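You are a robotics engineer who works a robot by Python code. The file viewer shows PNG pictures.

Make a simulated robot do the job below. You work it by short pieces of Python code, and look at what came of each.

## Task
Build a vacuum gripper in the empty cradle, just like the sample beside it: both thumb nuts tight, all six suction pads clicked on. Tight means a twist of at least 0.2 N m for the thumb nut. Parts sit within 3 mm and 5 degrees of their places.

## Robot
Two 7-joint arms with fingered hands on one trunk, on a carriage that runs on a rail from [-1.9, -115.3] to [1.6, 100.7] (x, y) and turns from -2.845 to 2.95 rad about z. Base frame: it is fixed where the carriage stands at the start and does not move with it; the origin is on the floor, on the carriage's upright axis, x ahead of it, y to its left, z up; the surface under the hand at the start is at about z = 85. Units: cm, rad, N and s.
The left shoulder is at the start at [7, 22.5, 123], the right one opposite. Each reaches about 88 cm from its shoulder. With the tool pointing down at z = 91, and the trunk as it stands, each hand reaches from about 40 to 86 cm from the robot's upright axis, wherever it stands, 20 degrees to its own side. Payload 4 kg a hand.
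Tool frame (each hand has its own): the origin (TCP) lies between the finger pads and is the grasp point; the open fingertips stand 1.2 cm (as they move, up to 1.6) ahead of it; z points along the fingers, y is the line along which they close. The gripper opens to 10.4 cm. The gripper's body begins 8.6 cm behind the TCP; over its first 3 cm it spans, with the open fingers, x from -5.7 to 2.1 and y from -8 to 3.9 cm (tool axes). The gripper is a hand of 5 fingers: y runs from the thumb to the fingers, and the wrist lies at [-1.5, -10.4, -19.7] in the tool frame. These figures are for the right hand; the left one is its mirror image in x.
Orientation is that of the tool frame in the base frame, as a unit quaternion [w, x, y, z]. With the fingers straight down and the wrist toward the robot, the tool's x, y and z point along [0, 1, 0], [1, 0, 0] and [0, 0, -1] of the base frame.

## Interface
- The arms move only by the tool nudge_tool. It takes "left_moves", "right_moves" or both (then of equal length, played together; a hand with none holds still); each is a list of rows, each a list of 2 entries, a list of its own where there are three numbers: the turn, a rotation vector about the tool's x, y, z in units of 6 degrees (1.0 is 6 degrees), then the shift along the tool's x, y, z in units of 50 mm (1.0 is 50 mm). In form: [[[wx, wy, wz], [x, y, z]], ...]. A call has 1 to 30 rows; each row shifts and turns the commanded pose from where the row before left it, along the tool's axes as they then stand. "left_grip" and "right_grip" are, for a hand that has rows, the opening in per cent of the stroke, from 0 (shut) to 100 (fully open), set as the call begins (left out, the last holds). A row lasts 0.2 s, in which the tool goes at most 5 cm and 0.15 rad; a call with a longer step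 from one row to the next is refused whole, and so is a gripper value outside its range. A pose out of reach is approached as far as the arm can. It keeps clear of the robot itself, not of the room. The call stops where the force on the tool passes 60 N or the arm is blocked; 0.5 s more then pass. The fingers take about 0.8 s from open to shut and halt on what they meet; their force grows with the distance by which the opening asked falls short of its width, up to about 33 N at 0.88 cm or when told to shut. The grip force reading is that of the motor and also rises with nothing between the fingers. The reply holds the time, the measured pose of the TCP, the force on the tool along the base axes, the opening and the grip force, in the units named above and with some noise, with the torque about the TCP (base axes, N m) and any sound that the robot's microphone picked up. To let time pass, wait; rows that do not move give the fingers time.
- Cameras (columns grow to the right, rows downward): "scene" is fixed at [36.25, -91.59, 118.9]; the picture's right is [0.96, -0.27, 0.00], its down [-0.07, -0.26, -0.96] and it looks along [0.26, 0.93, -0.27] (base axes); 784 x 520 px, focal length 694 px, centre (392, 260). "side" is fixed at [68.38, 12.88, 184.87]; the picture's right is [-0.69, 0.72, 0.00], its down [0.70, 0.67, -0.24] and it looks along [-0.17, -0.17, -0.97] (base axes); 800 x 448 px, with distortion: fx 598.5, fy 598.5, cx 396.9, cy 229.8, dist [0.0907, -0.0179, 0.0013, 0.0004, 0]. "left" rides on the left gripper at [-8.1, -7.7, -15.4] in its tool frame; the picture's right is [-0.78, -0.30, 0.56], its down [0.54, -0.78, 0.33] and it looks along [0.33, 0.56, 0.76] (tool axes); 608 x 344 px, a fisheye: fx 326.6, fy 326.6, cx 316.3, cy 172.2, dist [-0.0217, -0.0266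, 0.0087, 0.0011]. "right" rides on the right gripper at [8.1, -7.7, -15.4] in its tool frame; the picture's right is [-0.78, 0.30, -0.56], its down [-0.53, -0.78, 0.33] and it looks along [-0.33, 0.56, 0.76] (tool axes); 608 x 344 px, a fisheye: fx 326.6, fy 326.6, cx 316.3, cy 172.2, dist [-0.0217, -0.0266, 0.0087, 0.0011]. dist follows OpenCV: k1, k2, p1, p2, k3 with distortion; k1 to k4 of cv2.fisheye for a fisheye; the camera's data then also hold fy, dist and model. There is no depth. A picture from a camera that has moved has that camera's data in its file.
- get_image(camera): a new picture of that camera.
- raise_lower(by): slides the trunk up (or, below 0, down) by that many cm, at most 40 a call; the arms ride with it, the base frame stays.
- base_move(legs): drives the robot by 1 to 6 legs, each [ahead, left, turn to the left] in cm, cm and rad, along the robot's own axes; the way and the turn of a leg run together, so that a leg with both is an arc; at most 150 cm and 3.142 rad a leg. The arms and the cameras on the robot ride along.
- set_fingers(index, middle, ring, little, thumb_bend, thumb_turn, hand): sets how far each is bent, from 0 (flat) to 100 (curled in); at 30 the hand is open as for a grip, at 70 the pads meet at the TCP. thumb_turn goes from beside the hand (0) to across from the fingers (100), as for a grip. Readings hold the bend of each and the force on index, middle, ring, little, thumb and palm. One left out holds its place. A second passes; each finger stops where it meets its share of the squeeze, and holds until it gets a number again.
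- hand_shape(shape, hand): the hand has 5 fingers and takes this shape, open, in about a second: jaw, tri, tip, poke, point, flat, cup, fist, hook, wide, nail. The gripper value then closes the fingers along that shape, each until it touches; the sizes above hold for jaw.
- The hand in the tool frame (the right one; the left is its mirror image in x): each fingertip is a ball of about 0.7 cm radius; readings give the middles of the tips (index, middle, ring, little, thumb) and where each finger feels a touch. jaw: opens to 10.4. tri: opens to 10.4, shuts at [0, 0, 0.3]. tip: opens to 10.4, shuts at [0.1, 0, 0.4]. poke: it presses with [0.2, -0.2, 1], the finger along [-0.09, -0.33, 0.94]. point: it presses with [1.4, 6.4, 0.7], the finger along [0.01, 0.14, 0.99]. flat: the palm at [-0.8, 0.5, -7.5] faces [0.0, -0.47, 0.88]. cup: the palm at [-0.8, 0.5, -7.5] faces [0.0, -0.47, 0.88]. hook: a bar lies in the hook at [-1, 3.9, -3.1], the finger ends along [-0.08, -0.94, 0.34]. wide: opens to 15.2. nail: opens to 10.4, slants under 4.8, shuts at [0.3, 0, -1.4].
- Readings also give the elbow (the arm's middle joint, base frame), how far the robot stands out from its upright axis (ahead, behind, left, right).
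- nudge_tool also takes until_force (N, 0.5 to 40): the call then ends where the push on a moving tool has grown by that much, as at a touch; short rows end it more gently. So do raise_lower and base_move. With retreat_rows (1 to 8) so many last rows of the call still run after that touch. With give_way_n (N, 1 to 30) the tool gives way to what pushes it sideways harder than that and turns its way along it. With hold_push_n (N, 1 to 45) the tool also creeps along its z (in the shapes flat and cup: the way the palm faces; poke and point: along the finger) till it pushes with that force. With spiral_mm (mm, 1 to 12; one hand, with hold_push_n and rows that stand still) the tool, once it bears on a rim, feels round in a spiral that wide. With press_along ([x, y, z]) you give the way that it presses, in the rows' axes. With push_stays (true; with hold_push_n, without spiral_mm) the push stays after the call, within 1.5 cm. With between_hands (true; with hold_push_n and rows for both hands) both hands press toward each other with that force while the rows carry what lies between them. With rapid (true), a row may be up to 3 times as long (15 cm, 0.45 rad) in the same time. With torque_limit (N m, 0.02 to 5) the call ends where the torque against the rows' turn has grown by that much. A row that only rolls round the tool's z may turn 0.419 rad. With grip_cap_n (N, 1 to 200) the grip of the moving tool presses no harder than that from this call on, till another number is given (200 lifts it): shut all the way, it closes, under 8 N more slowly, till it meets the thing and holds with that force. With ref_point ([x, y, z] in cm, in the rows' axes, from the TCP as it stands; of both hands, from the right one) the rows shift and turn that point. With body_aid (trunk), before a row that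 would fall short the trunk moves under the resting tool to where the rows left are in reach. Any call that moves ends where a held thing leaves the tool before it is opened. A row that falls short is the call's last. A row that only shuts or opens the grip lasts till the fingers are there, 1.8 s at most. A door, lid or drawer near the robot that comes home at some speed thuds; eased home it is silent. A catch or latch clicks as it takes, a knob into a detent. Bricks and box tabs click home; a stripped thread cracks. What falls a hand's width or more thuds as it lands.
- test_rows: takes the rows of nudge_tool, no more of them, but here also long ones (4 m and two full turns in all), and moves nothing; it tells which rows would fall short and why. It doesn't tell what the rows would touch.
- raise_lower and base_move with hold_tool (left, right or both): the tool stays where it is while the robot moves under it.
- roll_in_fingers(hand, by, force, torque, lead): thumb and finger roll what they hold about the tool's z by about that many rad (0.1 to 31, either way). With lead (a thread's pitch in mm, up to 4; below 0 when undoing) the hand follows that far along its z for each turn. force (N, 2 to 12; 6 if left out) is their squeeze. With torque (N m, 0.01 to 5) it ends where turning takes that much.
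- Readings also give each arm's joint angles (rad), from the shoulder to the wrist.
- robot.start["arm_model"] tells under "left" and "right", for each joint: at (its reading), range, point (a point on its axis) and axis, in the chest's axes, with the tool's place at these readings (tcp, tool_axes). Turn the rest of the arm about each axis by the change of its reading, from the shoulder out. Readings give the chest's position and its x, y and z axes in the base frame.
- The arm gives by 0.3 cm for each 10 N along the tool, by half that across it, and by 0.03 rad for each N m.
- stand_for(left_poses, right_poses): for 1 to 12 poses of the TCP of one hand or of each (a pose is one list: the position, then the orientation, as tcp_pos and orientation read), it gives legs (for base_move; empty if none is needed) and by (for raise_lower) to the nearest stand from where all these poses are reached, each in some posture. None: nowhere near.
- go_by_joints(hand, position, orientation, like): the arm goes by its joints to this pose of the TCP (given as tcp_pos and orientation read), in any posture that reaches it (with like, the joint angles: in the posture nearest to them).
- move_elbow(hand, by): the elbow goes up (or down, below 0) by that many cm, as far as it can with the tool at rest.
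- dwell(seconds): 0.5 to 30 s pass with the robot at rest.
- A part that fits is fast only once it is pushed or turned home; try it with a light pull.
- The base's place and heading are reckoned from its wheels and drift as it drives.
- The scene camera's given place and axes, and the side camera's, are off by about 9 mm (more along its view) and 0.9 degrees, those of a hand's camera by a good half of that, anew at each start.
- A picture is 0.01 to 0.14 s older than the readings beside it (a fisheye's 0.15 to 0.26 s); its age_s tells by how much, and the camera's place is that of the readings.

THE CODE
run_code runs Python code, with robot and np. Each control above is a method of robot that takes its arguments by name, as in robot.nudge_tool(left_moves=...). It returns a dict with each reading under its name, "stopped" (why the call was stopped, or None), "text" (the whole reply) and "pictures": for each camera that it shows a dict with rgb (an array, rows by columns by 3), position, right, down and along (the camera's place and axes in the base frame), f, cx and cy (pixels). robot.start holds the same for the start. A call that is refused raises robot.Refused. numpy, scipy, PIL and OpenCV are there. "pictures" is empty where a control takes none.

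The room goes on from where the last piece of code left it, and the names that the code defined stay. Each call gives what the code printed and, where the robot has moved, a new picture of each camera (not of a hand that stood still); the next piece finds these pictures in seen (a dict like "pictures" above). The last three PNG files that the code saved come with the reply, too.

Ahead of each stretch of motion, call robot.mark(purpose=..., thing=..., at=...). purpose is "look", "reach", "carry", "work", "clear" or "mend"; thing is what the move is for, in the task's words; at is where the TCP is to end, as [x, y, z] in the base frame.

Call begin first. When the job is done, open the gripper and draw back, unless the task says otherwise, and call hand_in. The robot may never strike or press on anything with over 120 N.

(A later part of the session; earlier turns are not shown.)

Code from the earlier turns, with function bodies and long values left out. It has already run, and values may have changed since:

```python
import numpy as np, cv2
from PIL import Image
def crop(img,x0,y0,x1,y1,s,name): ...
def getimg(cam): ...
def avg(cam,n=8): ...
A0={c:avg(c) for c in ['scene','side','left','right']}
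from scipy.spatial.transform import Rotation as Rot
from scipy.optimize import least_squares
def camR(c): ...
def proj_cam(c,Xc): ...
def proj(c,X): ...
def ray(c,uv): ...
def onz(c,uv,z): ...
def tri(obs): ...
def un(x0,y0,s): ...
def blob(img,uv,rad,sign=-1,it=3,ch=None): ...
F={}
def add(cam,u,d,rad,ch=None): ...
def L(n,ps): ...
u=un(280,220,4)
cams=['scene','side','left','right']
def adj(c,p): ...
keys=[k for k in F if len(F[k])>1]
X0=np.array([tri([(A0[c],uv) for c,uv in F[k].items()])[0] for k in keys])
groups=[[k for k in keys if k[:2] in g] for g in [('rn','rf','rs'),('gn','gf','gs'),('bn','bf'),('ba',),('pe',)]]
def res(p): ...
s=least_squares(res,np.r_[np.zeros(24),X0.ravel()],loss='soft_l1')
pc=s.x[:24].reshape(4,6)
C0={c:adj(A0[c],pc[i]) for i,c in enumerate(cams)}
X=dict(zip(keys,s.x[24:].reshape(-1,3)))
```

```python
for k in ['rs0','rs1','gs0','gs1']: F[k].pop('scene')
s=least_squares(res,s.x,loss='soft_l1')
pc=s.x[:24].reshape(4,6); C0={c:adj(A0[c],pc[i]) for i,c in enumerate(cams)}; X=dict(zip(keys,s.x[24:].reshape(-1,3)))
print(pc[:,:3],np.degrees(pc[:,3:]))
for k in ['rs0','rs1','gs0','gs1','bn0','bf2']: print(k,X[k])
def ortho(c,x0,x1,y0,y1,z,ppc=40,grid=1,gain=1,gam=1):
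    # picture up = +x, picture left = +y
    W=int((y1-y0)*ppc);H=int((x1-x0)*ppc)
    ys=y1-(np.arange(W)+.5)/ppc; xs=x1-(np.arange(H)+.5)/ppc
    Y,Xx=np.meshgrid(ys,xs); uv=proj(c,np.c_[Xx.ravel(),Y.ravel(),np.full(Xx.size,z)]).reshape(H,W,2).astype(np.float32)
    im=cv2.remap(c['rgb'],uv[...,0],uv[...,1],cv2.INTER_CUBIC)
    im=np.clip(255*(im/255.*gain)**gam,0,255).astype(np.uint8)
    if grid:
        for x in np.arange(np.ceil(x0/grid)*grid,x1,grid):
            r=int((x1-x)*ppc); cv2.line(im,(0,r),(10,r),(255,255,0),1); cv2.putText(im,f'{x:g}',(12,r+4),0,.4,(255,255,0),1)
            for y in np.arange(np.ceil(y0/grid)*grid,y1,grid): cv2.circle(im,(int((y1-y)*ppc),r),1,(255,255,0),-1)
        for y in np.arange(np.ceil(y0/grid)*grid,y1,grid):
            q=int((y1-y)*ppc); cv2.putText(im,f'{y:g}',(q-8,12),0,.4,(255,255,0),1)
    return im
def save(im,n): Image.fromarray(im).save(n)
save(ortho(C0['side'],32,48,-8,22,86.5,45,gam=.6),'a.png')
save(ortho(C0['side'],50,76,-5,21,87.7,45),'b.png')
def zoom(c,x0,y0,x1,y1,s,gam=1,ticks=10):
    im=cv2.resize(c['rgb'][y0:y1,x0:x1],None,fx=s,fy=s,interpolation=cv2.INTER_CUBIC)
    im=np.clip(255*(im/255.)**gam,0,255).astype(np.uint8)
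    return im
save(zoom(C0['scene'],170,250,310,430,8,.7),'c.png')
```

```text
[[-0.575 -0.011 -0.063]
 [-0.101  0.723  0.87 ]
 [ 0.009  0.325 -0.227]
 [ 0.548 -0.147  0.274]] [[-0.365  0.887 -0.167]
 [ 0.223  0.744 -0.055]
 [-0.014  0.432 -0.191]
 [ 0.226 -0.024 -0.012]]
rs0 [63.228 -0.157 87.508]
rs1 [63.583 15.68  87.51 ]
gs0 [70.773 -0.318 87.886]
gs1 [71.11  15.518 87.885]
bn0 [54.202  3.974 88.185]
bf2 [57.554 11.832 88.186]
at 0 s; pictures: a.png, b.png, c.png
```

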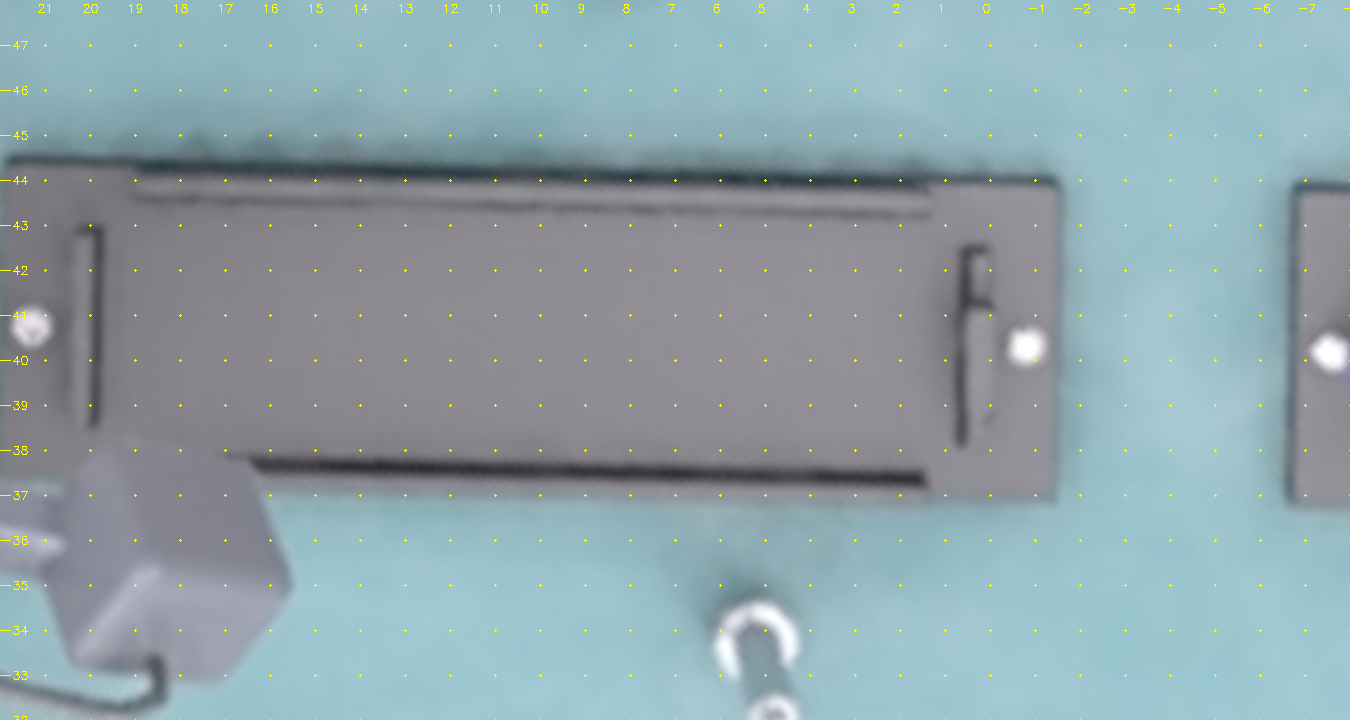

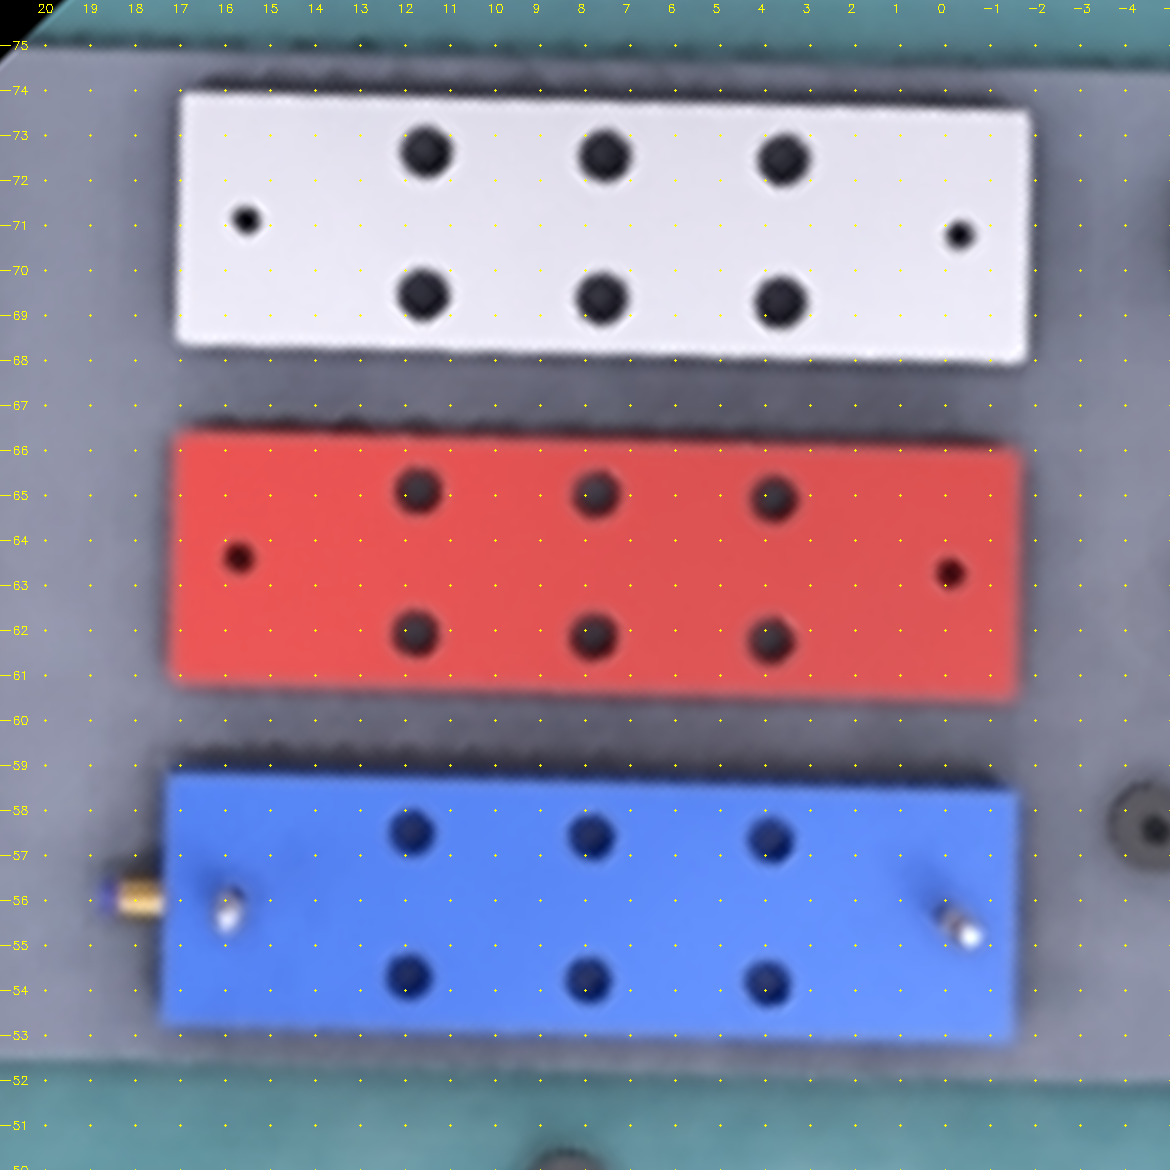

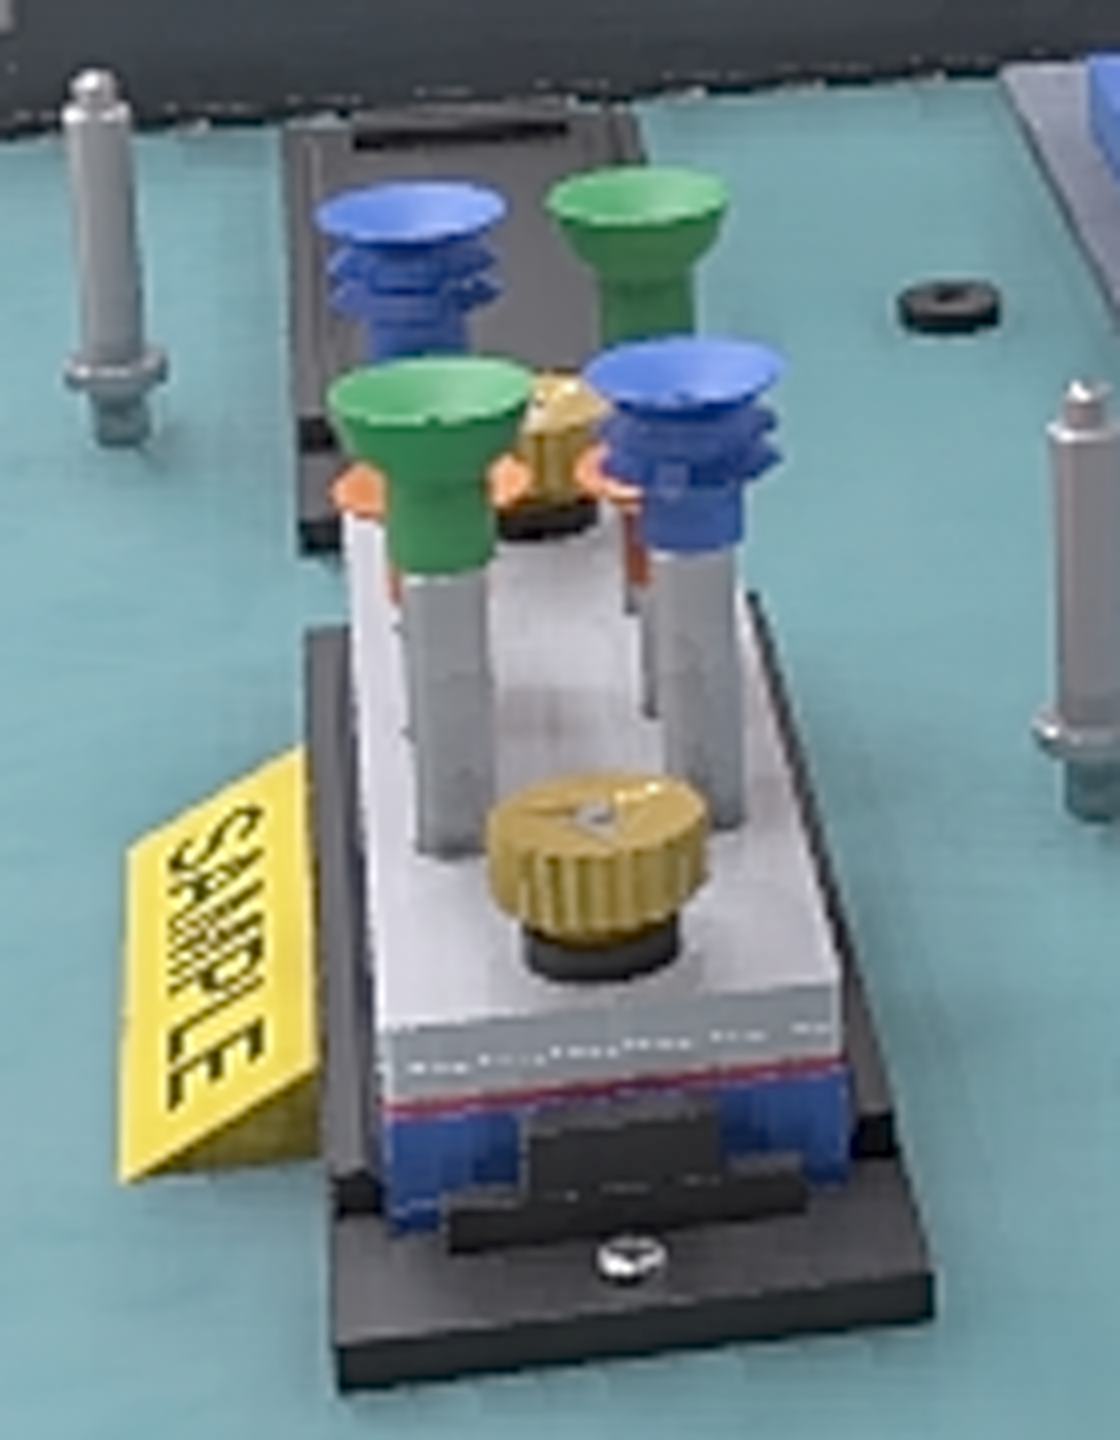

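```python
def res2(p):
    X=dict(zip(keys,p[24:].reshape(-1,3)))
    return np.r_[res(p),[(np.linalg.norm(X[a]-X[b])-16)/.01 for a,b in [('rs0','rs1'),('gs0','gs1')]]]
s2=least_squares(res2,s.x,loss='soft_l1'); print(s.cost,s2.cost)
pc=s2.x[:24].reshape(4,6); C0={c:adj(A0[c],pc[i]) for i,c in enumerate(cams)}; X=dict(zip(keys,s2.x[24:].reshape(-1,3)))
print(pc[:,:3],np.degrees(pc[:,3:]))
for k in keys: print(k,X[k])
save(zoom(C0['side'],270,40,400,190,9,.8),'a.png')
save(zoom(C0['side'],380,120,560,310,7,.7),'b.png')
save(zoom(C0['scene'],440,225,620,420,7,.8),'c.png')
```

```text
19.817910034735547 20.926988337476352
[[-0.43   0.241 -0.82 ]
 [-0.115  0.791  0.277]
 [-0.13   0.437 -0.144]
 [ 0.671 -0.064  0.348]] [[-0.384  0.87  -0.161]
 [ 0.185  0.744 -0.071]
 [-0.017  0.397 -0.207]
 [ 0.208 -0.023 -0.04 ]]
rn0 [61.865  3.922 87.142]
rn1 [61.952  7.921 87.143]
rn2 [62.044 11.913 87.134]
rf0 [65.065  3.86  87.143]
rf1 [65.163  7.857 87.139]
rf2 [65.248 11.858 87.136]
rs0 [63.382 -0.106 87.137]
rs1 [63.736 15.889 87.139]
gn0 [69.466  3.759 87.515]
gn1 [69.564  7.753 87.514]
gn2 [69.638 11.767 87.517]
gf0 [72.665  3.689 87.508]
gf1 [72.742  7.696 87.513]
gf2 [72.84  11.699 87.514]
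gs0 [70.999 -0.267 87.517]
gs1 [71.337 15.729 87.516]
bn0 [54.268  4.065 87.822]
bn1 [54.359  8.068 87.825]
bn2 [54.438 12.063 87.825]
bf0 [57.469  3.999 87.825]
bf1 [57.561  7.999 87.826]
bf2 [57.649 11.998 87.822]
bar0 [ 70.366 -29.246  87.52 ]
bar1 [ 70.465 -24.849  87.522]
bar2 [ 70.553 -20.441  87.521]
bar3 [ 70.649 -16.053  87.524]
bar4 [ 70.745 -11.661  87.525]
bar5 [70.84  -7.265 87.533]
G1 [ 76.029 -32.359  87.223]
O1 [ 66.598 -22.462  87.386]
B1 [ 62.35  -20.29   88.104]
B2 [ 64.126 -15.725  88.149]
G2 [58.386 -8.905 88.138]
O2 [62.625 -7.085 87.384]
sOn [ 38.372 -18.604  92.305]
sOf [ 41.581 -18.686  92.338]
sGf [ 41.674 -14.682  94.976]
peg0 [ 55.798 -26.943  86.383]
peg1 [ 62.162 -29.085  86.39 ]
peg2 [ 62.266 -24.675  86.39 ]
peg3 [ 56.067 -14.969  86.378]
peg5 [ 62.544 -11.5    86.39 ]
peg6 [56.227 -8.969 86.383]
sBf [ 41.493 -22.685  94.937]
at 0 s; pictures: a.png, b.png, c.png
```

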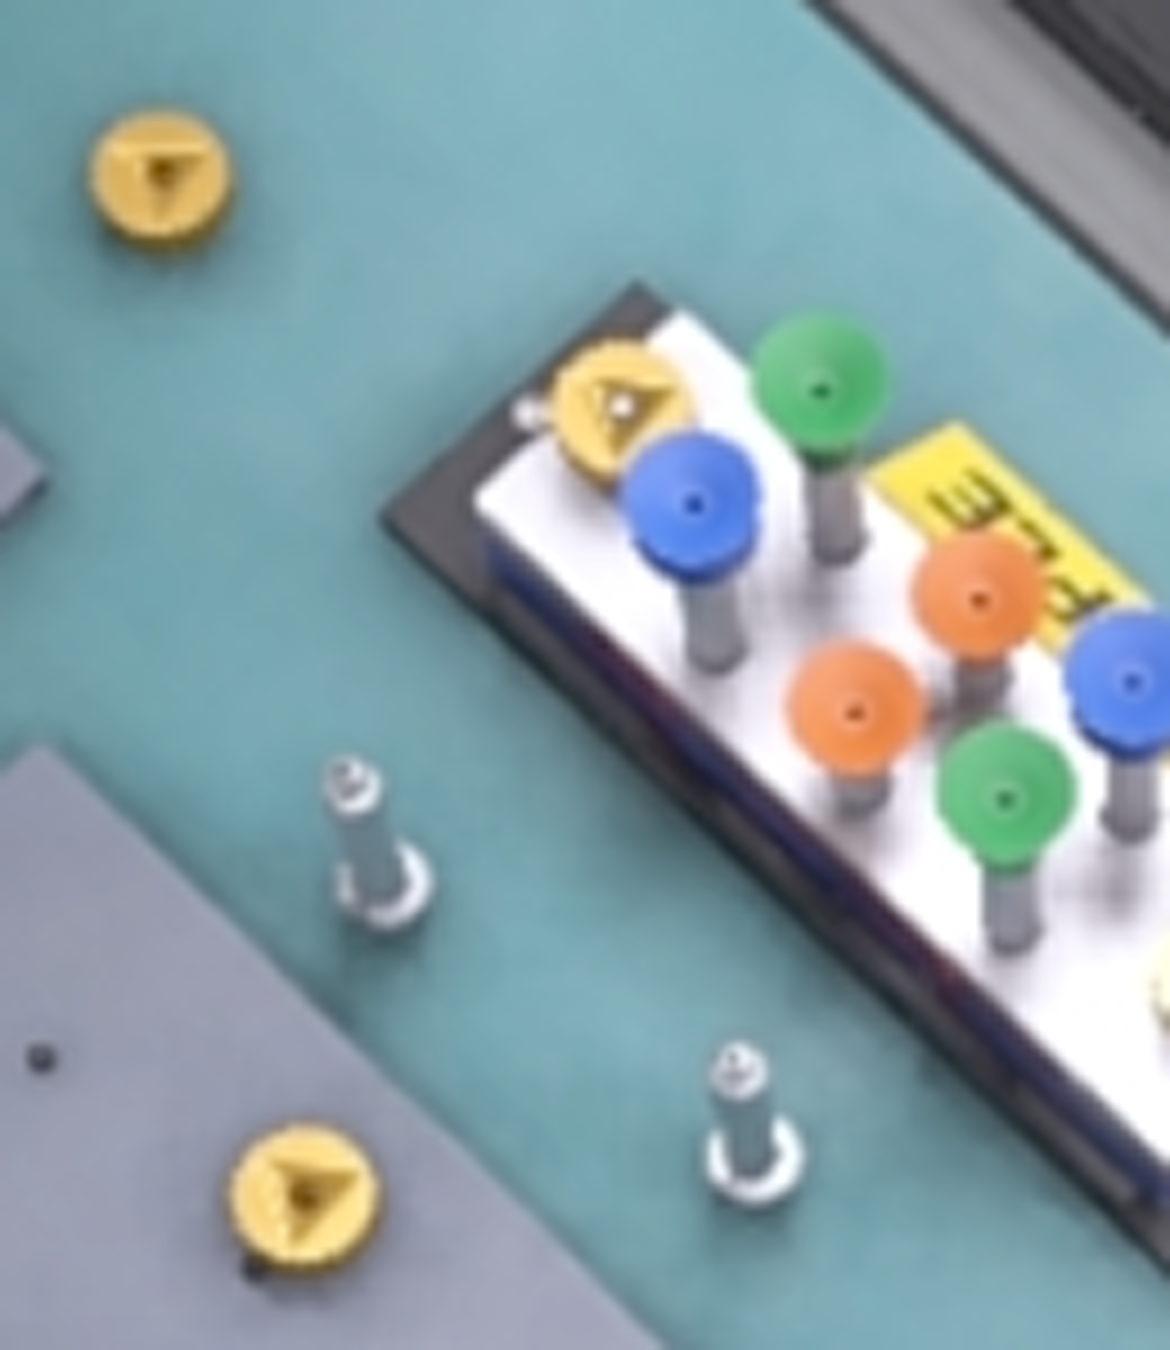

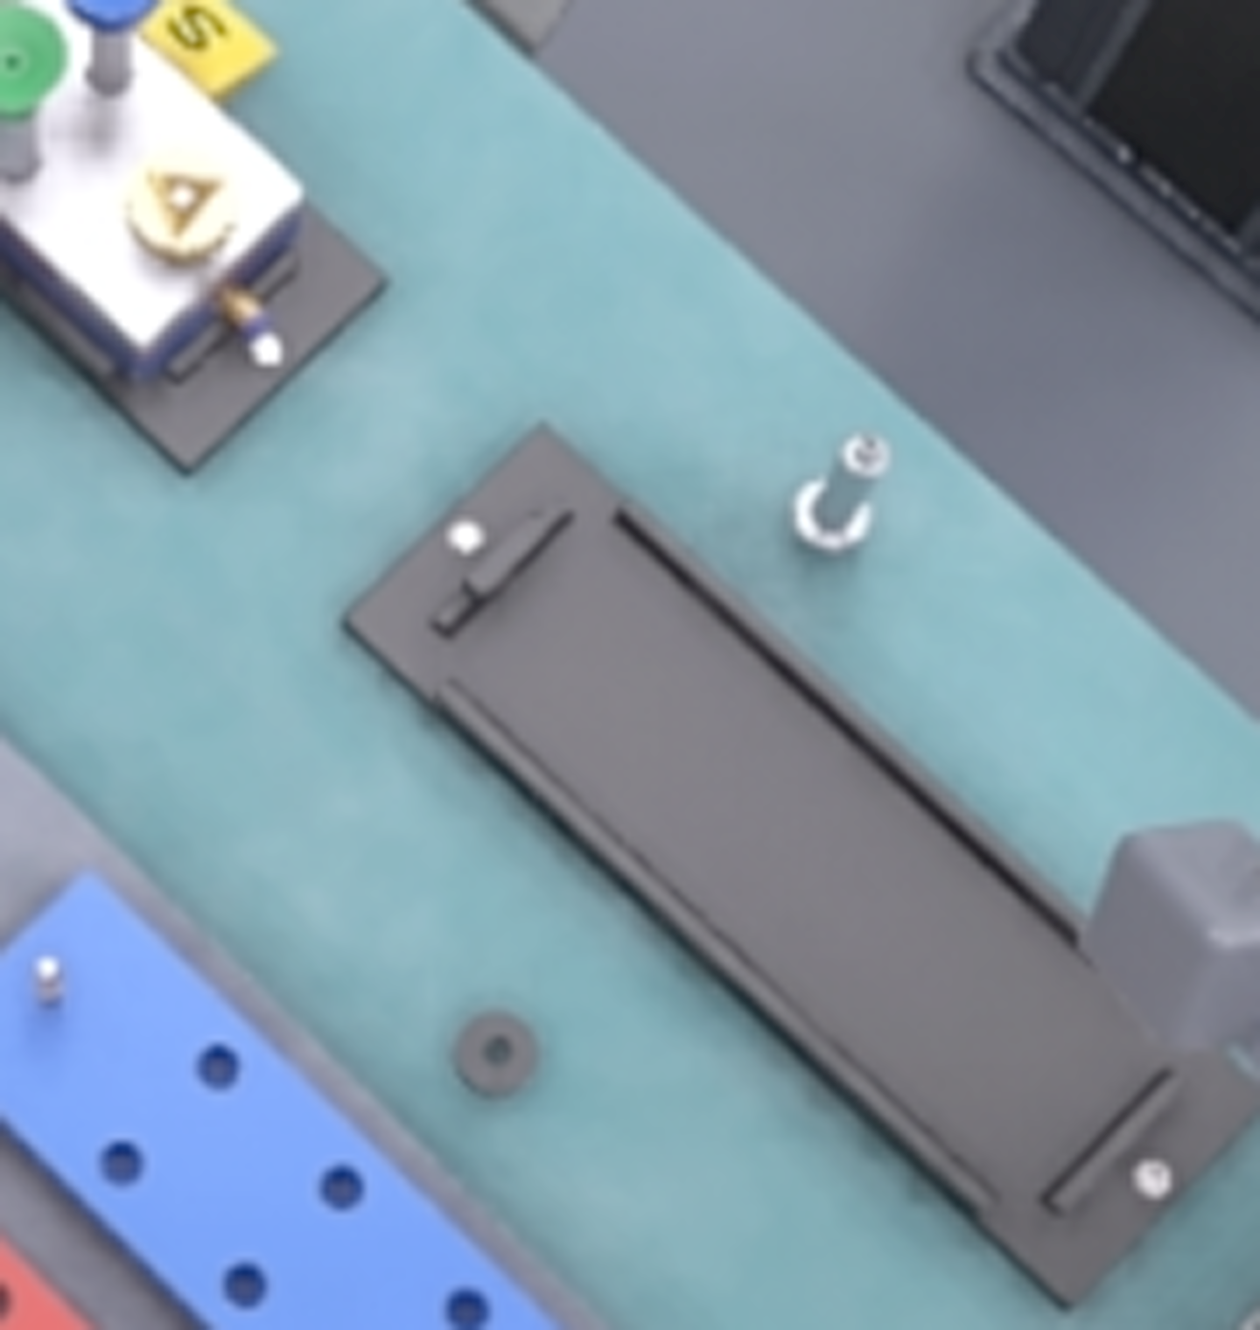

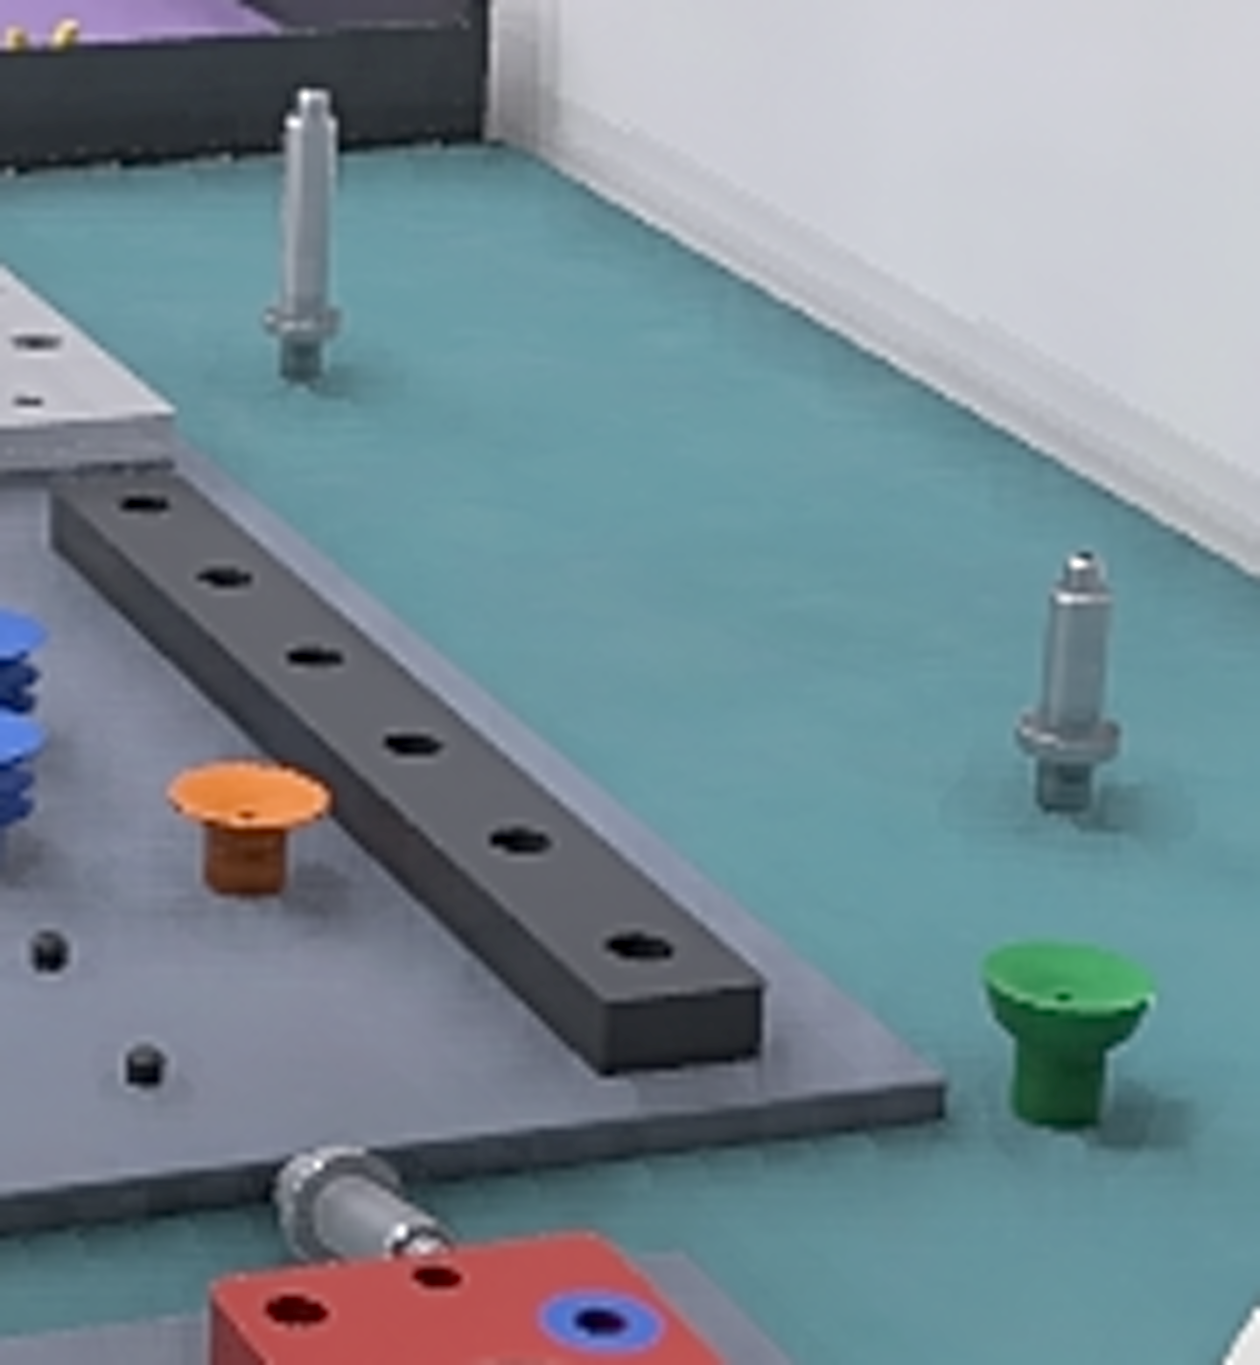

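```python
sa=un(270,40,9); sb=un(380,120,7); sc=un(130,100,3.5); ca=un(170,250,8); cb=un(440,225,7); cc=un(280,220,4); cd=un(160,230,5); rr=un(0,0,4); ll=un(350,0,4)
def T(name,**o):
    Xp,r=tri([(C0[c],uv) for c,uv in o.items()]); print(name,Xp,np.round(r,1)); return Xp
def zline(c,uv,xy):
    d=ray(c,uv)[0]; p=c['position']; t=np.dot(np.array(xy[:2])-p[:2],d[:2])/np.dot(d[:2],d[:2]); return p+t*d
S={}
S['L1']=T('stem near cradle top',side=sb(868,450),scene=ca(94,76))
S['L2']=T('stem2 top',side=sa(737,1066),scene=cd(727,343),right=rr(211,874))
S['L3']=T('stem3 top',side=sa(349,775),scene=cd(846,472),right=rr(530,1048))
S['L4']=T('stem4 top',side=sc(596,1052),scene=cb(314,92),left=ll(385,114))
S['S1']=T('short top',side=sc(127,659),scene=cb(1084,556),right=rr(983,185))
print('S1 levels',[zline(C0['scene'],cb(*p),S['S1'])[2] for p in [(1081,594),(1068,730),(1067,748),(1064,805)]])
print('L4 levels',[zline(C0['scene'],cb(*p),S['L4'])[2] for p in [(311,120),(302,316),(302,330),(299,376)]])
print('L3 levels',[zline(C0['scene'],cd(*p),S['L3'])[2] for p in [(847,497),(851,702),(851,718),(853,765)]])
T('lying spigot end',side=sc(313,225),right=rr(960,803)); T('lying tip',side=sc(245,160),right=rr(1088,868)); T('lying collar',side=sc(293,205),right=rr(998,817),scene=cb(335,1205))
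T('tray corner top',side=sc(152,386),scene=cb(944,1081),right=rr(1072,545)); print(zline(C0['scene'],cb(944,1117),[74.0,-31.5]))
T('nut1',side=sa(161,176),scene=cd(586,1088)); T('nut2',side=sa(304,1196),scene=cd(1058,577),right=rr(507,820))
T('W2',side=sb(497,1053),scene=ca(949,298),left=ll(883,998)); T('W1',side=sc(800,530),scene=cd(1018,378),right=rr(181,450))
T('sample nut',side=sa(621,406),scene=ca(598,820)); T('sample screw',side=sa(530,412),scene=ca(631,1256))
T('sample cradle corner',side=sa(381,512),scene=ca(932,1271)); T('sample cradle corner2',side=sa(638,283),scene=ca(337,1349))
T('sample plate corner',side=sa(474,494),scene=ca(836,976)); T('sample plate corner2',side=sa(683,310),scene=ca(384,1024))
T('cradle corner',side=sb(543,423),scene=ca(299,523))
T('stud0',side=sb(47,968),scene=cc(251,188),left=ll(1007,577),right=rr(39,338)); T('stud1',side=sc(1153,808),scene=cc(176,81),left=ll(549,905))
for nm,p in [('O1',[(250,795),(246,885)]),('G1',[(1069,978),(1059,1115)])]: print(nm,[zline(C0['scene'],cb(*q),X[nm]) for q in p])
print('B1',[zline(C0['scene'],cc(*q),X['B1']) for q in [(621,440),(618,511)]])
print('sBf',[zline(C0['scene'],ca(*q),X['sBf']) for q in [(682,370),(693,540),(703,818)]])
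print('sample corner levels',[zline(C0['scene'],ca(*q),[42.6,-28.2]) for q in [(836,976),(840,1057),(842,1070),(848,1180)]])
```

```text
stem near cradle top [34.011  5.378 92.209] [ 0.1 -0.1  0.1  0. ]
stem2 top [ 47.861 -15.556  92.121] [ 0.  -0.6  0.2  0.3 -0.3 -0.3]
stem3 top [ 48.88  -24.595  92.193] [-0.3 -0.3  0.4  0.1 -0.5  0.1]
stem4 top [79.987  5.754 92.168] [-0.1 -0.3 -0.3  0.3 -0.5 -0.2]
short top [ 82.807 -21.567  90.11 ] [ 0.1 -0.1 -0.6  0.7  0.8 -1. ]
S1 levels [np.float64(89.50171765350268), np.float64(86.91879948330303), np.float64(86.57529347036919), np.float64(85.48313724025766)]
L4 levels [np.float64(91.57101295475043), np.float64(86.93579256234389), np.float64(86.60130592981429), np.float64(85.49505281677949)]
L3 levels [np.float64(91.63619307187288), np.float64(86.90613338884567), np.float64(86.53017199764372), np.float64(85.41811096165233)]
lying spigot end [ 63.143 -32.764  86.169] [ 0.3  0.1  0.3 -0. ]
lying tip [ 63.213 -37.337  86.859] [-0.1 -0.  -0.1 -0. ]
lying collar [ 63.173 -34.036  86.443] [ 0.3  0.5 -0.1  0.9  0.5 -0.4]
tray corner top [ 74.112 -32.168  86.095] [-0.5  0.8 -0.4 -0.1  0.3  0.6]
[ 74.462 -31.797  85.247]
nut1 [ 41.361 -38.479  86.797] [ 0. -0.  0.  0.]
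nut2 [ 54.432 -20.946  87.674] [-0.2 -0.3 -0.   0.2 -0.2 -0.2]
W2 [49.148  8.428 85.877] [-0.2  0.   0.  -0.   0.   0.1]
W1 [57.589 -4.773 86.652] [ 0.1 -0.1  0.1  0.  -0.1  0. ]
sample nut [ 39.815 -26.71   90.939] [-0.1  0.1 -0.  -0. ]
sample screw [ 39.733 -29.798  86.499] [ 0.1 -0.1  0.1  0. ]
sample cradle corner [ 43.262 -30.525  86.164] [-0.1  0.1 -0.1 -0. ]
sample cradle corner2 [ 36.19  -30.423  86.101] [-0.1  0.1 -0.1 -0. ]
sample plate corner [ 42.512 -28.191  89.144] [-0.  0. -0. -0.]
sample plate corner2 [ 37.029 -28.052  89.138] [-0.2  0.2 -0.2 -0. ]
cradle corner [36.792 -1.387 86.08 ] [-0.2  0.2 -0.2 -0.1]
stud0 [55.804  0.032 90.963] [ 0.1  0.1  0.3 -0.  -0.1 -0.3 -0.4  0.4]
stud1 [56.156 16.01  90.885] [ 0.2 -0.2 -0.2  0.2 -0.1 -0.3]
O1 [array([ 66.646, -22.483,  87.803]), array([ 66.643, -22.482,  86.174])]
G1 [array([ 76.07 , -32.387,  87.661]), array([ 76.104, -32.41 ,  85.353])]
B1 [array([ 62.386, -20.303,  88.49 ]), array([ 62.353, -20.291,  86.225])]
sBf [array([ 41.465, -22.683,  95.385]), array([ 41.496, -22.685,  93.028]), array([ 41.446, -22.681,  89.09 ])]
sample corner levels [array([ 42.514, -28.191,  89.143]), array([ 42.52 , -28.191,  88.039]), array([ 42.538, -28.193,  87.859]), array([ 42.553, -28.195,  86.341])]
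at 0 s; pictures: none, as the robot has not moved
```

```python
from scipy.spatial.transform import Slerp
from scipy.interpolate import PchipInterpolator
st=dict(robot.start)
def q2R(q): return Rot.from_quat([q[1],q[2],q[3],q[0]]).as_matrix()
def R2q(R): q=Rot.from_matrix(R).as_quat(); return [float(q[3]),float(q[0]),float(q[1]),float(q[2])]
def pose(h,s=None):
    s=s or st; return np.array(s[h+'_tcp_pos'],float),q2R(s[h+'_orientation'])
RD=np.array([[0,1,0],[1,0,0],[0,0,-1.]]).T
def Rz(d): return Rot.from_euler('z',d,degrees=True).as_matrix()
def Rx(d): return Rot.from_euler('x',d,degrees=True).as_matrix()
def Ry(d): return Rot.from_euler('y',d,degrees=True).as_matrix()
def ori(yaw=0,ty=0,tx=0): return Rz(yaw)@RD@Ry(ty)@Rx(tx)
def to_rows(p,R,poses):
    rows=[]
    for p2,R2 in poses:
        rows.append([list(map(float,Rot.from_matrix(R.T@R2).as_rotvec()/np.radians(6))),list(map(float,R.T@(np.array(p2)-p)/5))]); p,R=np.array(p2,float),R2
    return rows
AM=robot.start['arm_model']
def fk(h,q,chest=None):
    m=AM[h]; Rm=np.eye(3); t=np.zeros(3); pts=[]
    for i in range(7):
        a=np.array(m['axis'][i]); a=a/np.linalg.norm(a); p=np.array(m['point'][i]); pts.append(Rm@p+t)
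        Ri=Rot.from_rotvec(a*(q[i]-m['at'][i])).as_matrix(); t=t+Rm@(p-Ri@p); Rm=Rm@Ri
    c=np.array(st['chest position'] if chest is None else chest)
    return Rm@np.array(m['tcp'])+t+c,Rm@np.array(m['tool_axes']).T,np.array(pts)+c
def ik(h,p,R,q0,chest=None):
    rg=np.array(AM[h]['range']); q0=np.clip(q0,rg[:,0]+.03,rg[:,1]-.03)
    def f(q):
        pp,RR,_=fk(h,q,chest); return np.r_[pp-p,20*Rot.from_matrix(RR.T@R).as_rotvec(),.05*(q-q0)]
    r=least_squares(f,q0,bounds=(rg[:,0]+.02,rg[:,1]-.02)); return r.x,np.linalg.norm(r.fun[:6])
def test(h,wps,s=None):
    p,R=pose(h,s); r=robot.test_rows(**{h+'_moves':to_rows(p,R,wps)}); return r['text']
print(test('left',[([56,8,98],ori(-1.3)),([56,8,87.5],ori(-1.3)),([56,8,95],ori(-1.3)),([40.5,10.2,95],ori(-1.3)),([40.5,10.2,87.5],ori(-1.3))]))
for yaw in [0,-45,-90]:
    print('L1',yaw,test('left',[([40,10,100],ori(yaw)),([34,5.4,91],ori(yaw))]))
    print('L4',yaw,test('left',[([70,10,100],ori(yaw)),([80,5.7,91],ori(yaw))]))
for yaw in [0,45,90]:
    print('cradle R',yaw,test('right',[([45,-10,102],ori(yaw)),([39,10,100],ori(yaw)),([39,10,90],ori(yaw))]))
    print('S1',yaw,test('right',[([70,-22,100],ori(yaw)),([82.8,-21.6,89],ori(yaw))]))
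```

```text
every row is in reach
left fingertips at the last pose, as now bent (base frame): [[46.2, 9.6, 87.3], [46.3, 11.3, 87.2], [46.4, 13.0, 87.6], [46.2, 14.5, 89.4], [34.5, 10.4, 87.4]]
L1 0 every row is in reach
left fingertips at the last pose, as now bent (base frame): [[39.7, 4.9, 90.8], [39.8, 6.6, 90.7], [39.9, 8.3, 91.1], [39.6, 9.8, 93.0], [28.0, 5.5, 90.9]]
L4 0 every row is in reach
left fingertips at the last pose, as now bent (base frame): [[85.7, 5.2, 90.7], [85.8, 6.9, 90.6], [85.9, 8.6, 91.0], [85.6, 10.1, 92.9], [74.0, 5.8, 90.8]]
L1 -45 every row is in reach
left fingertips at the last pose, as now bent (base frame): [[37.6, 1.0, 90.8], [38.8, 2.1, 90.7], [40.1, 3.2, 91.1], [41.0, 4.5, 93.0], [29.7, 9.7, 90.9]]
L4 -45 left hand would fall short: row 2 (row 2: the arm is stretched; short by 2.4 cm and 0.0 rad; no clear posture reaches the last pose from here; it does with the tool turned by [0.0, -0.524, 0.0] rad about the base axes; with body_aid the robot looks for a place from which the rows are in reach)
left fingertips at the last pose, as now bent (base frame): [[83.6, 1.2, 90.7], [84.8, 2.4, 90.6], [86.1, 3.5, 91.0], [87.0, 4.8, 92.9], [75.7, 9.9, 90.8]]
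L1 -90 every row is in reach
left fingertips at the last pose, as now bent (base frame): [[33.3, -0.3, 90.8], [35.0, -0.4, 90.7], [36.7, -0.5, 91.1], [38.2, -0.2, 93.0], [33.9, 11.4, 90.9]]
L4 -90 left hand would fall short: row 2 (row 2: the arm is stretched; short by 11.9 cm and 0.0 rad; no clear posture reaches the last pose from here; with body_aid the robot looks for a place from which the rows are in reach)
left fingertips at the last pose, as now bent (base frame): [[79.3, 0.0, 90.7], [81.0, -0.1, 90.6], [82.7, -0.2, 91.0], [84.2, 0.1, 92.9], [79.9, 11.7, 90.8]]
cradle R 0 every row is in reach
right fingertips at the last pose, as now bent (base frame): [[44.7, 10.6, 89.6], [44.8, 8.9, 89.5], [44.8, 7.2, 89.9], [44.6, 5.7, 91.8], [33.0, 10.0, 89.7]]
S1 0 right hand would fall short: row 2 (row 2: joint 7 at its end (1 is at the shoulder); short by 0.9 cm and 0.0 rad; the last pose is in reach with the trunk moved by -5.0 cm; with body_aid the robot looks for a place from which the rows are in reach)
right fingertips at the last pose, as now bent (base frame): [[88.5, -20.9, 88.7], [88.6, -22.6, 88.6], [88.6, -24.3, 89.0], [88.4, -25.8, 90.9], [76.8, -21.5, 88.8]]
cradle R 45 every row is in reach
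right fingertips at the last pose, as now bent (base frame): [[42.6, 14.5, 89.6], [43.8, 13.4, 89.5], [45.0, 12.2, 89.9], [45.9, 11.0, 91.8], [34.7, 5.8, 89.7]]
S1 45 right hand would fall short: row 1, 2 (row 1: joint 7 at its end (1 is at the shoulder); short by 7.7 cm and 0.279 rad; no clear posture reaches the last pose from here; with body_aid the robot looks for a place from which the rows are in reach)
right fingertips at the last pose, as now bent (base frame): [[86.4, -17.0, 88.7], [87.7, -18.1, 88.6], [88.9, -19.3, 89.0], [89.8, -20.5, 90.9], [78.6, -25.7, 88.8]]
cradle R 90 right hand would fall short: row 1, 2 (row 1: joint 7 at its end (1 is at the shoulder); short by 12.7 cm and 0.803 rad; another posture of the arm reaches the last pose; with body_aid the robot looks for a place from which the rows are in reach)
right fingertips at the last pose, as now bent (base frame): [[38.3, 15.8, 89.6], [40.0, 15.9, 89.5], [41.7, 15.9, 89.9], [43.2, 15.7, 91.8], [38.9, 4.1, 89.7]]
S1 90 right hand would fall short: row 1, 2 (row 1: joint 7 at its end (1 is at the shoulder); short by 14.7 cm and 1.065 rad; no clear posture reaches the last pose from here; with body_aid the robot looks for a place from which the rows are in reach)
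right fingertips at the last pose, as now bent (base frame): [[82.1, -15.7, 88.7], [83.8, -15.6, 88.6], [85.5, -15.6, 89.0], [87.0, -15.8, 90.9], [82.7, -27.4, 88.8]]
at 0 s; pictures: scene, side
```

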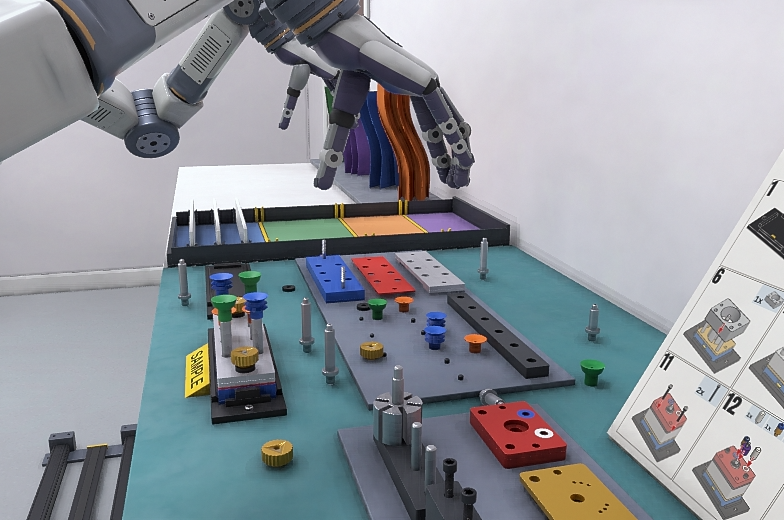

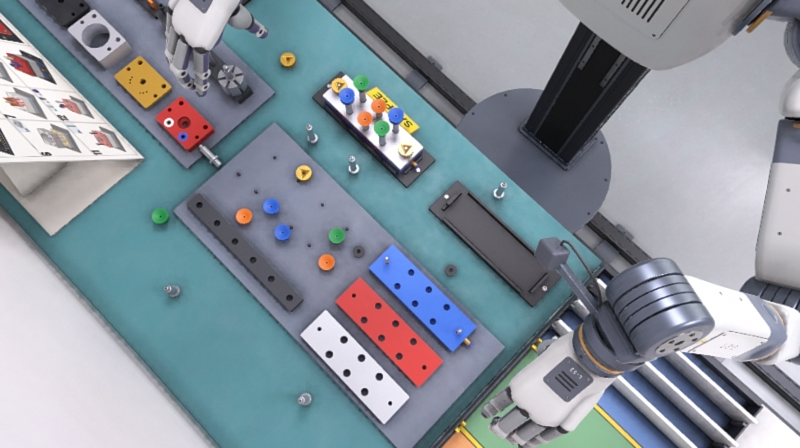

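```python
LOG=[]
def upd(r,show=True):
    global st
    st={**st,**{k:v for k,v in r.items() if k not in('pictures',)}}
    LOG.append({k:v for k,v in r.items() if k!='pictures'})
    return r
def brief(h,r=None):
    r=r or st; p,R=pose(h,r)
    print(h,'t',r['time_s'],'stop:',r.get('stopped'),'pos',p,'rot(vs down,deg)',np.degrees(Rot.from_matrix(R@RD.T).as_rotvec()),'F',r[h+'_wrist_force'],'T',r[h+'_ft_torque'],'w',r[h+'_width'],'gf',r[h+'_gripper_force'])
    print('   tips',r[h+'_fingertips'],'ff',r[h+'_finger forces'],'q',r[h+'_joint angles'],'chest z',r['chest position'][2])
def path(p,R,wps,vmax=3.6,wmax=.125,rnd=3.,acc=1.2,n=None):
    # wps: list of (pos,R); corners are rounded; returns per-row poses
    P=[np.array(p,float)]+[np.array(w[0],float) for w in wps]; Rs=[R]+[w[1] for w in wps]
    k=vmax/wmax
    seg=[max(np.linalg.norm(P[i+1]-P[i]),k*np.linalg.norm(Rot.from_matrix(Rs[i].T@Rs[i+1]).as_rotvec()),1e-4) for i in range(len(wps))]
    s=np.r_[0,np.cumsum(seg)]; sl=Slerp(s,Rot.from_matrix(Rs)); Pa=np.array(P)
    lin=lambda u:np.array([np.interp(u,s,Pa[:,j]) for j in range(3)])
    def at(u):
        for i in range(1,len(s)-1):
            r=min(rnd,seg[i-1]*.5,seg[i]*.5)
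            if abs(u-s[i])<r:
                t=(u-s[i]+r)/(2*r); pp=(1-t)**2*lin(s[i]-r)+2*t*(1-t)*Pa[i]+t*t*lin(s[i]+r)
                Ra=sl(s[i]-r);Rb=sl(s[i]);Rc=sl(s[i]+r)
                R1=Ra*Rot.from_rotvec(t*(Ra.inv()*Rb).as_rotvec());R2=Rb*Rot.from_rotvec(t*(Rb.inv()*Rc).as_rotvec())
                return pp,(R1*Rot.from_rotvec(t*(R1.inv()*R2).as_rotvec())).as_matrix()
        return lin(u),sl(min(max(u,0),s[-1])).as_matrix()
    Ltot=s[-1]; m=1
    while True:
        v=np.minimum(vmax,acc*np.minimum(np.arange(1,m+1),np.arange(m,0,-1))-acc*.4)
        if v.sum()>=Ltot and (n is None or m>=n): break
        m+=1
    us=np.cumsum(v)/v.sum()*Ltot
    return [at(u) for u in us]
def move(h,wps,grip=None,hold=0,start=None,quiet=False,vmax=3.6,wmax=.125,rnd=3.,acc=1.2,n=None,**kw):
    p,R=start or pose(h); ps=path(p,R,wps,vmax,wmax,rnd,acc,n); rows=to_rows(p,R,ps)+[[[0,0,0],[0,0,0]]]*hold
    assert len(rows)<=30,len(rows)
    a={h+'_moves':rows}
    if grip is not None: a[h+'_grip']=float(grip)
    r=upd(robot.nudge_tool(**a,**kw))
    if not quiet: brief(h)
    return r
def mark(purpose,thing,at): robot.mark(purpose=purpose,thing=thing,at=[float(x) for x in at])
bc=np.mean([X[k] for k in ['bn0','bn1','bn2','bf0','bf1','bf2']],0); YAW=-1.28; print(bc)
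mark('reach','blue base',[bc[0],bc[1],88.2])
r=move('left',[([bc[0],bc[1],96],ori(YAW)),([bc[0],bc[1],92],ori(YAW))],grip=62)
print(r['text'])
```

```text
[55.957  8.032 87.824]
left t 2.4 stop: None pos [55.82  8.02 92.07] rot(vs down,deg) [ 0.081  0.243 -1.459] F [0.2, -0.2, -0.7] T [-0.03, -0.01, 0.02] w 6.49 gf 0.1
   tips [[-0.6, 3.83, 0.36], [1.1, 3.94, 0.49], [2.6, 4.01, 0.01], [4.37, 4.2, -1.23], [0.05, -3.99, 0.3]] ff [0.1, 0.1, 0.0, 0.0, 0.1, 0.1] q [0.688, 0.384, -0.819, 1.888, 0.302, -1.618, 0.845] chest z 123.04
time_s: 2.4
left_tcp_pos: [55.82, 8.02, 92.07]
left_orientation: [-0.002, 0.716, 0.698, -0.001]
left_wrist_force: [0.2, -0.2, -0.7]
left_ft_torque: [-0.03, -0.01, 0.02]
left_width: 6.49
left_gripper_force: 0.1
left_shape: jaw
left_bend: [45.0, 45.0, 45.0, 44.0, 45.0, 100.0]
left_finger forces: [0.1, 0.1, 0.0, 0.0, 0.1, 0.1]
left_fingertips: [[-0.6, 3.83, 0.36], [1.1, 3.94, 0.49], [2.6, 4.01, 0.01], [4.37, 4.2, -1.23], [0.05, -3.99, 0.3]]
left_joint angles: [0.688, 0.384, -0.819, 1.888, 0.302, -1.618, 0.845]
left_elbow: [28.3, 33.93, 99.39]
right_tcp_pos: [53.45, -32.57, 108.49]
right_orientation: [-0.001, 0.708, 0.707, 0.0]
right_wrist_force: [-0.5, 0.1, 0.4]
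right_ft_torque: [0.01, 0.0, -0.01]
right_width: 10.35
right_gripper_force: 0.2
right_shape: jaw
right_bend: [30.0, 30.0, 30.0, 30.0, 30.0, 97.0]
right_finger forces: [0.0, 0.0, 0.0, 0.1, 0.1, 0.0]
right_fingertips: [[0.63, 5.83, 0.33], [-1.12, 5.86, 0.33], [-2.81, 5.93, 0.0], [-4.29, 5.68, -1.91], [0.03, -5.97, 0.13]]
right_joint angles: [0.916, 1.119, -0.599, 2.037, -2.091, 1.52, -2.466]
right_elbow: [20.62, -52.65, 114.99]
left joints allow a turn about the tool's z of: [3.84, -0.698]
trunk travel left (down, up): [-72.5, 21.5]
robot x, y, heading: [-0.14, -0.08, -0.0]
stands out: [62.8, 22.8, 122.9, 137.5]
chest position: [0.04, -0.02, 123.04]
chest axes: [[1.0, 0.0, 0.0], [0.0, 1.0, 0.0001], [0.0, -0.0001, 1.0]]
at 2 s; pictures: scene, left, side
```

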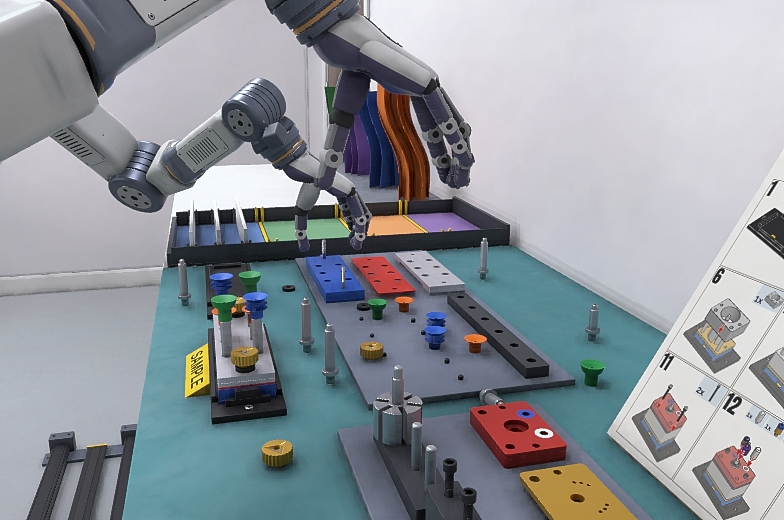

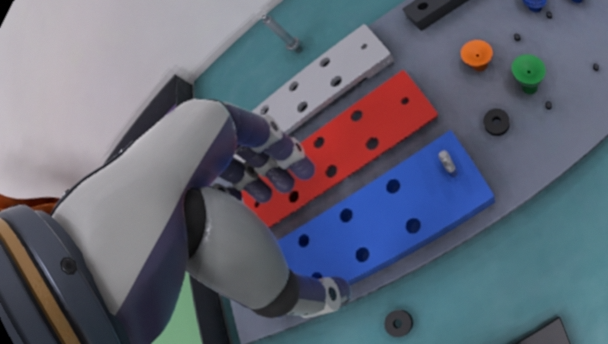

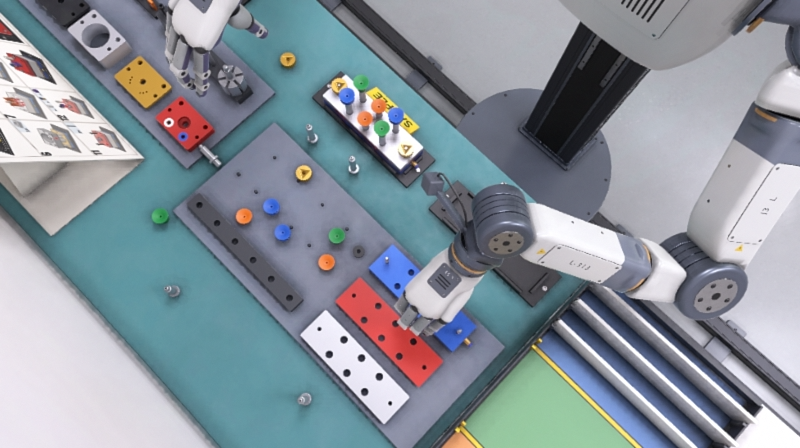

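```python
ims=[robot.get_image(camera='left') for i in range(6)]
print(ims[0].keys())
for i in ims:
    c=i['pictures']['left'] if 'pictures' in i else i
    print(c['position'],c['along'],c['right'],i.get('left_tcp_pos'),i.get('left_orientation'))
V1=avg('left',10)
def draw(c,pts,box,s,gam=.8,lab=None,rad=2):
    im=zoom(c,*box,s,gam).copy(); uv=proj(c,pts)
    for i,q in enumerate(uv):
        a=((q-np.array(box[:2])+.5)*s-.5)
        if np.all(np.abs(a)<5000):
            cv2.circle(im,(int(round(a[0])),int(round(a[1]))),rad,(255,255,0),-1)
            if lab: cv2.putText(im,lab[i],(int(a[0])+5,int(a[1])-5),0,.4,(255,255,255),1)
    return im
c=adj(V1,pc[2]); p,R=pose('left'); tips=p+np.array(st['left_fingertips'])@R.T
save(draw(c,[X[k] for k in keys]+list(tips),(200,0,608,344),3.3,lab=keys+list('imrlt')),'a.png')
```

```text
dict_keys(['stopped', 'text', 'taken', 'pictures'])
[ 47.83   0.24 107.42] [ 0.561  0.322 -0.762] [-0.316 -0.768 -0.557] None None
[ 47.83   0.24 107.42] [ 0.561  0.322 -0.762] [-0.316 -0.768 -0.557] None None
[ 47.83   0.24 107.42] [ 0.561  0.322 -0.762] [-0.316 -0.768 -0.557] None None
[ 47.83   0.24 107.42] [ 0.561  0.322 -0.762] [-0.316 -0.768 -0.557] None None
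[ 47.83   0.24 107.42] [ 0.561  0.322 -0.762] [-0.316 -0.768 -0.557] None None
[ 47.83   0.24 107.42] [ 0.561  0.322 -0.762] [-0.316 -0.768 -0.557] None None
at 2 s; pictures: a.png
```

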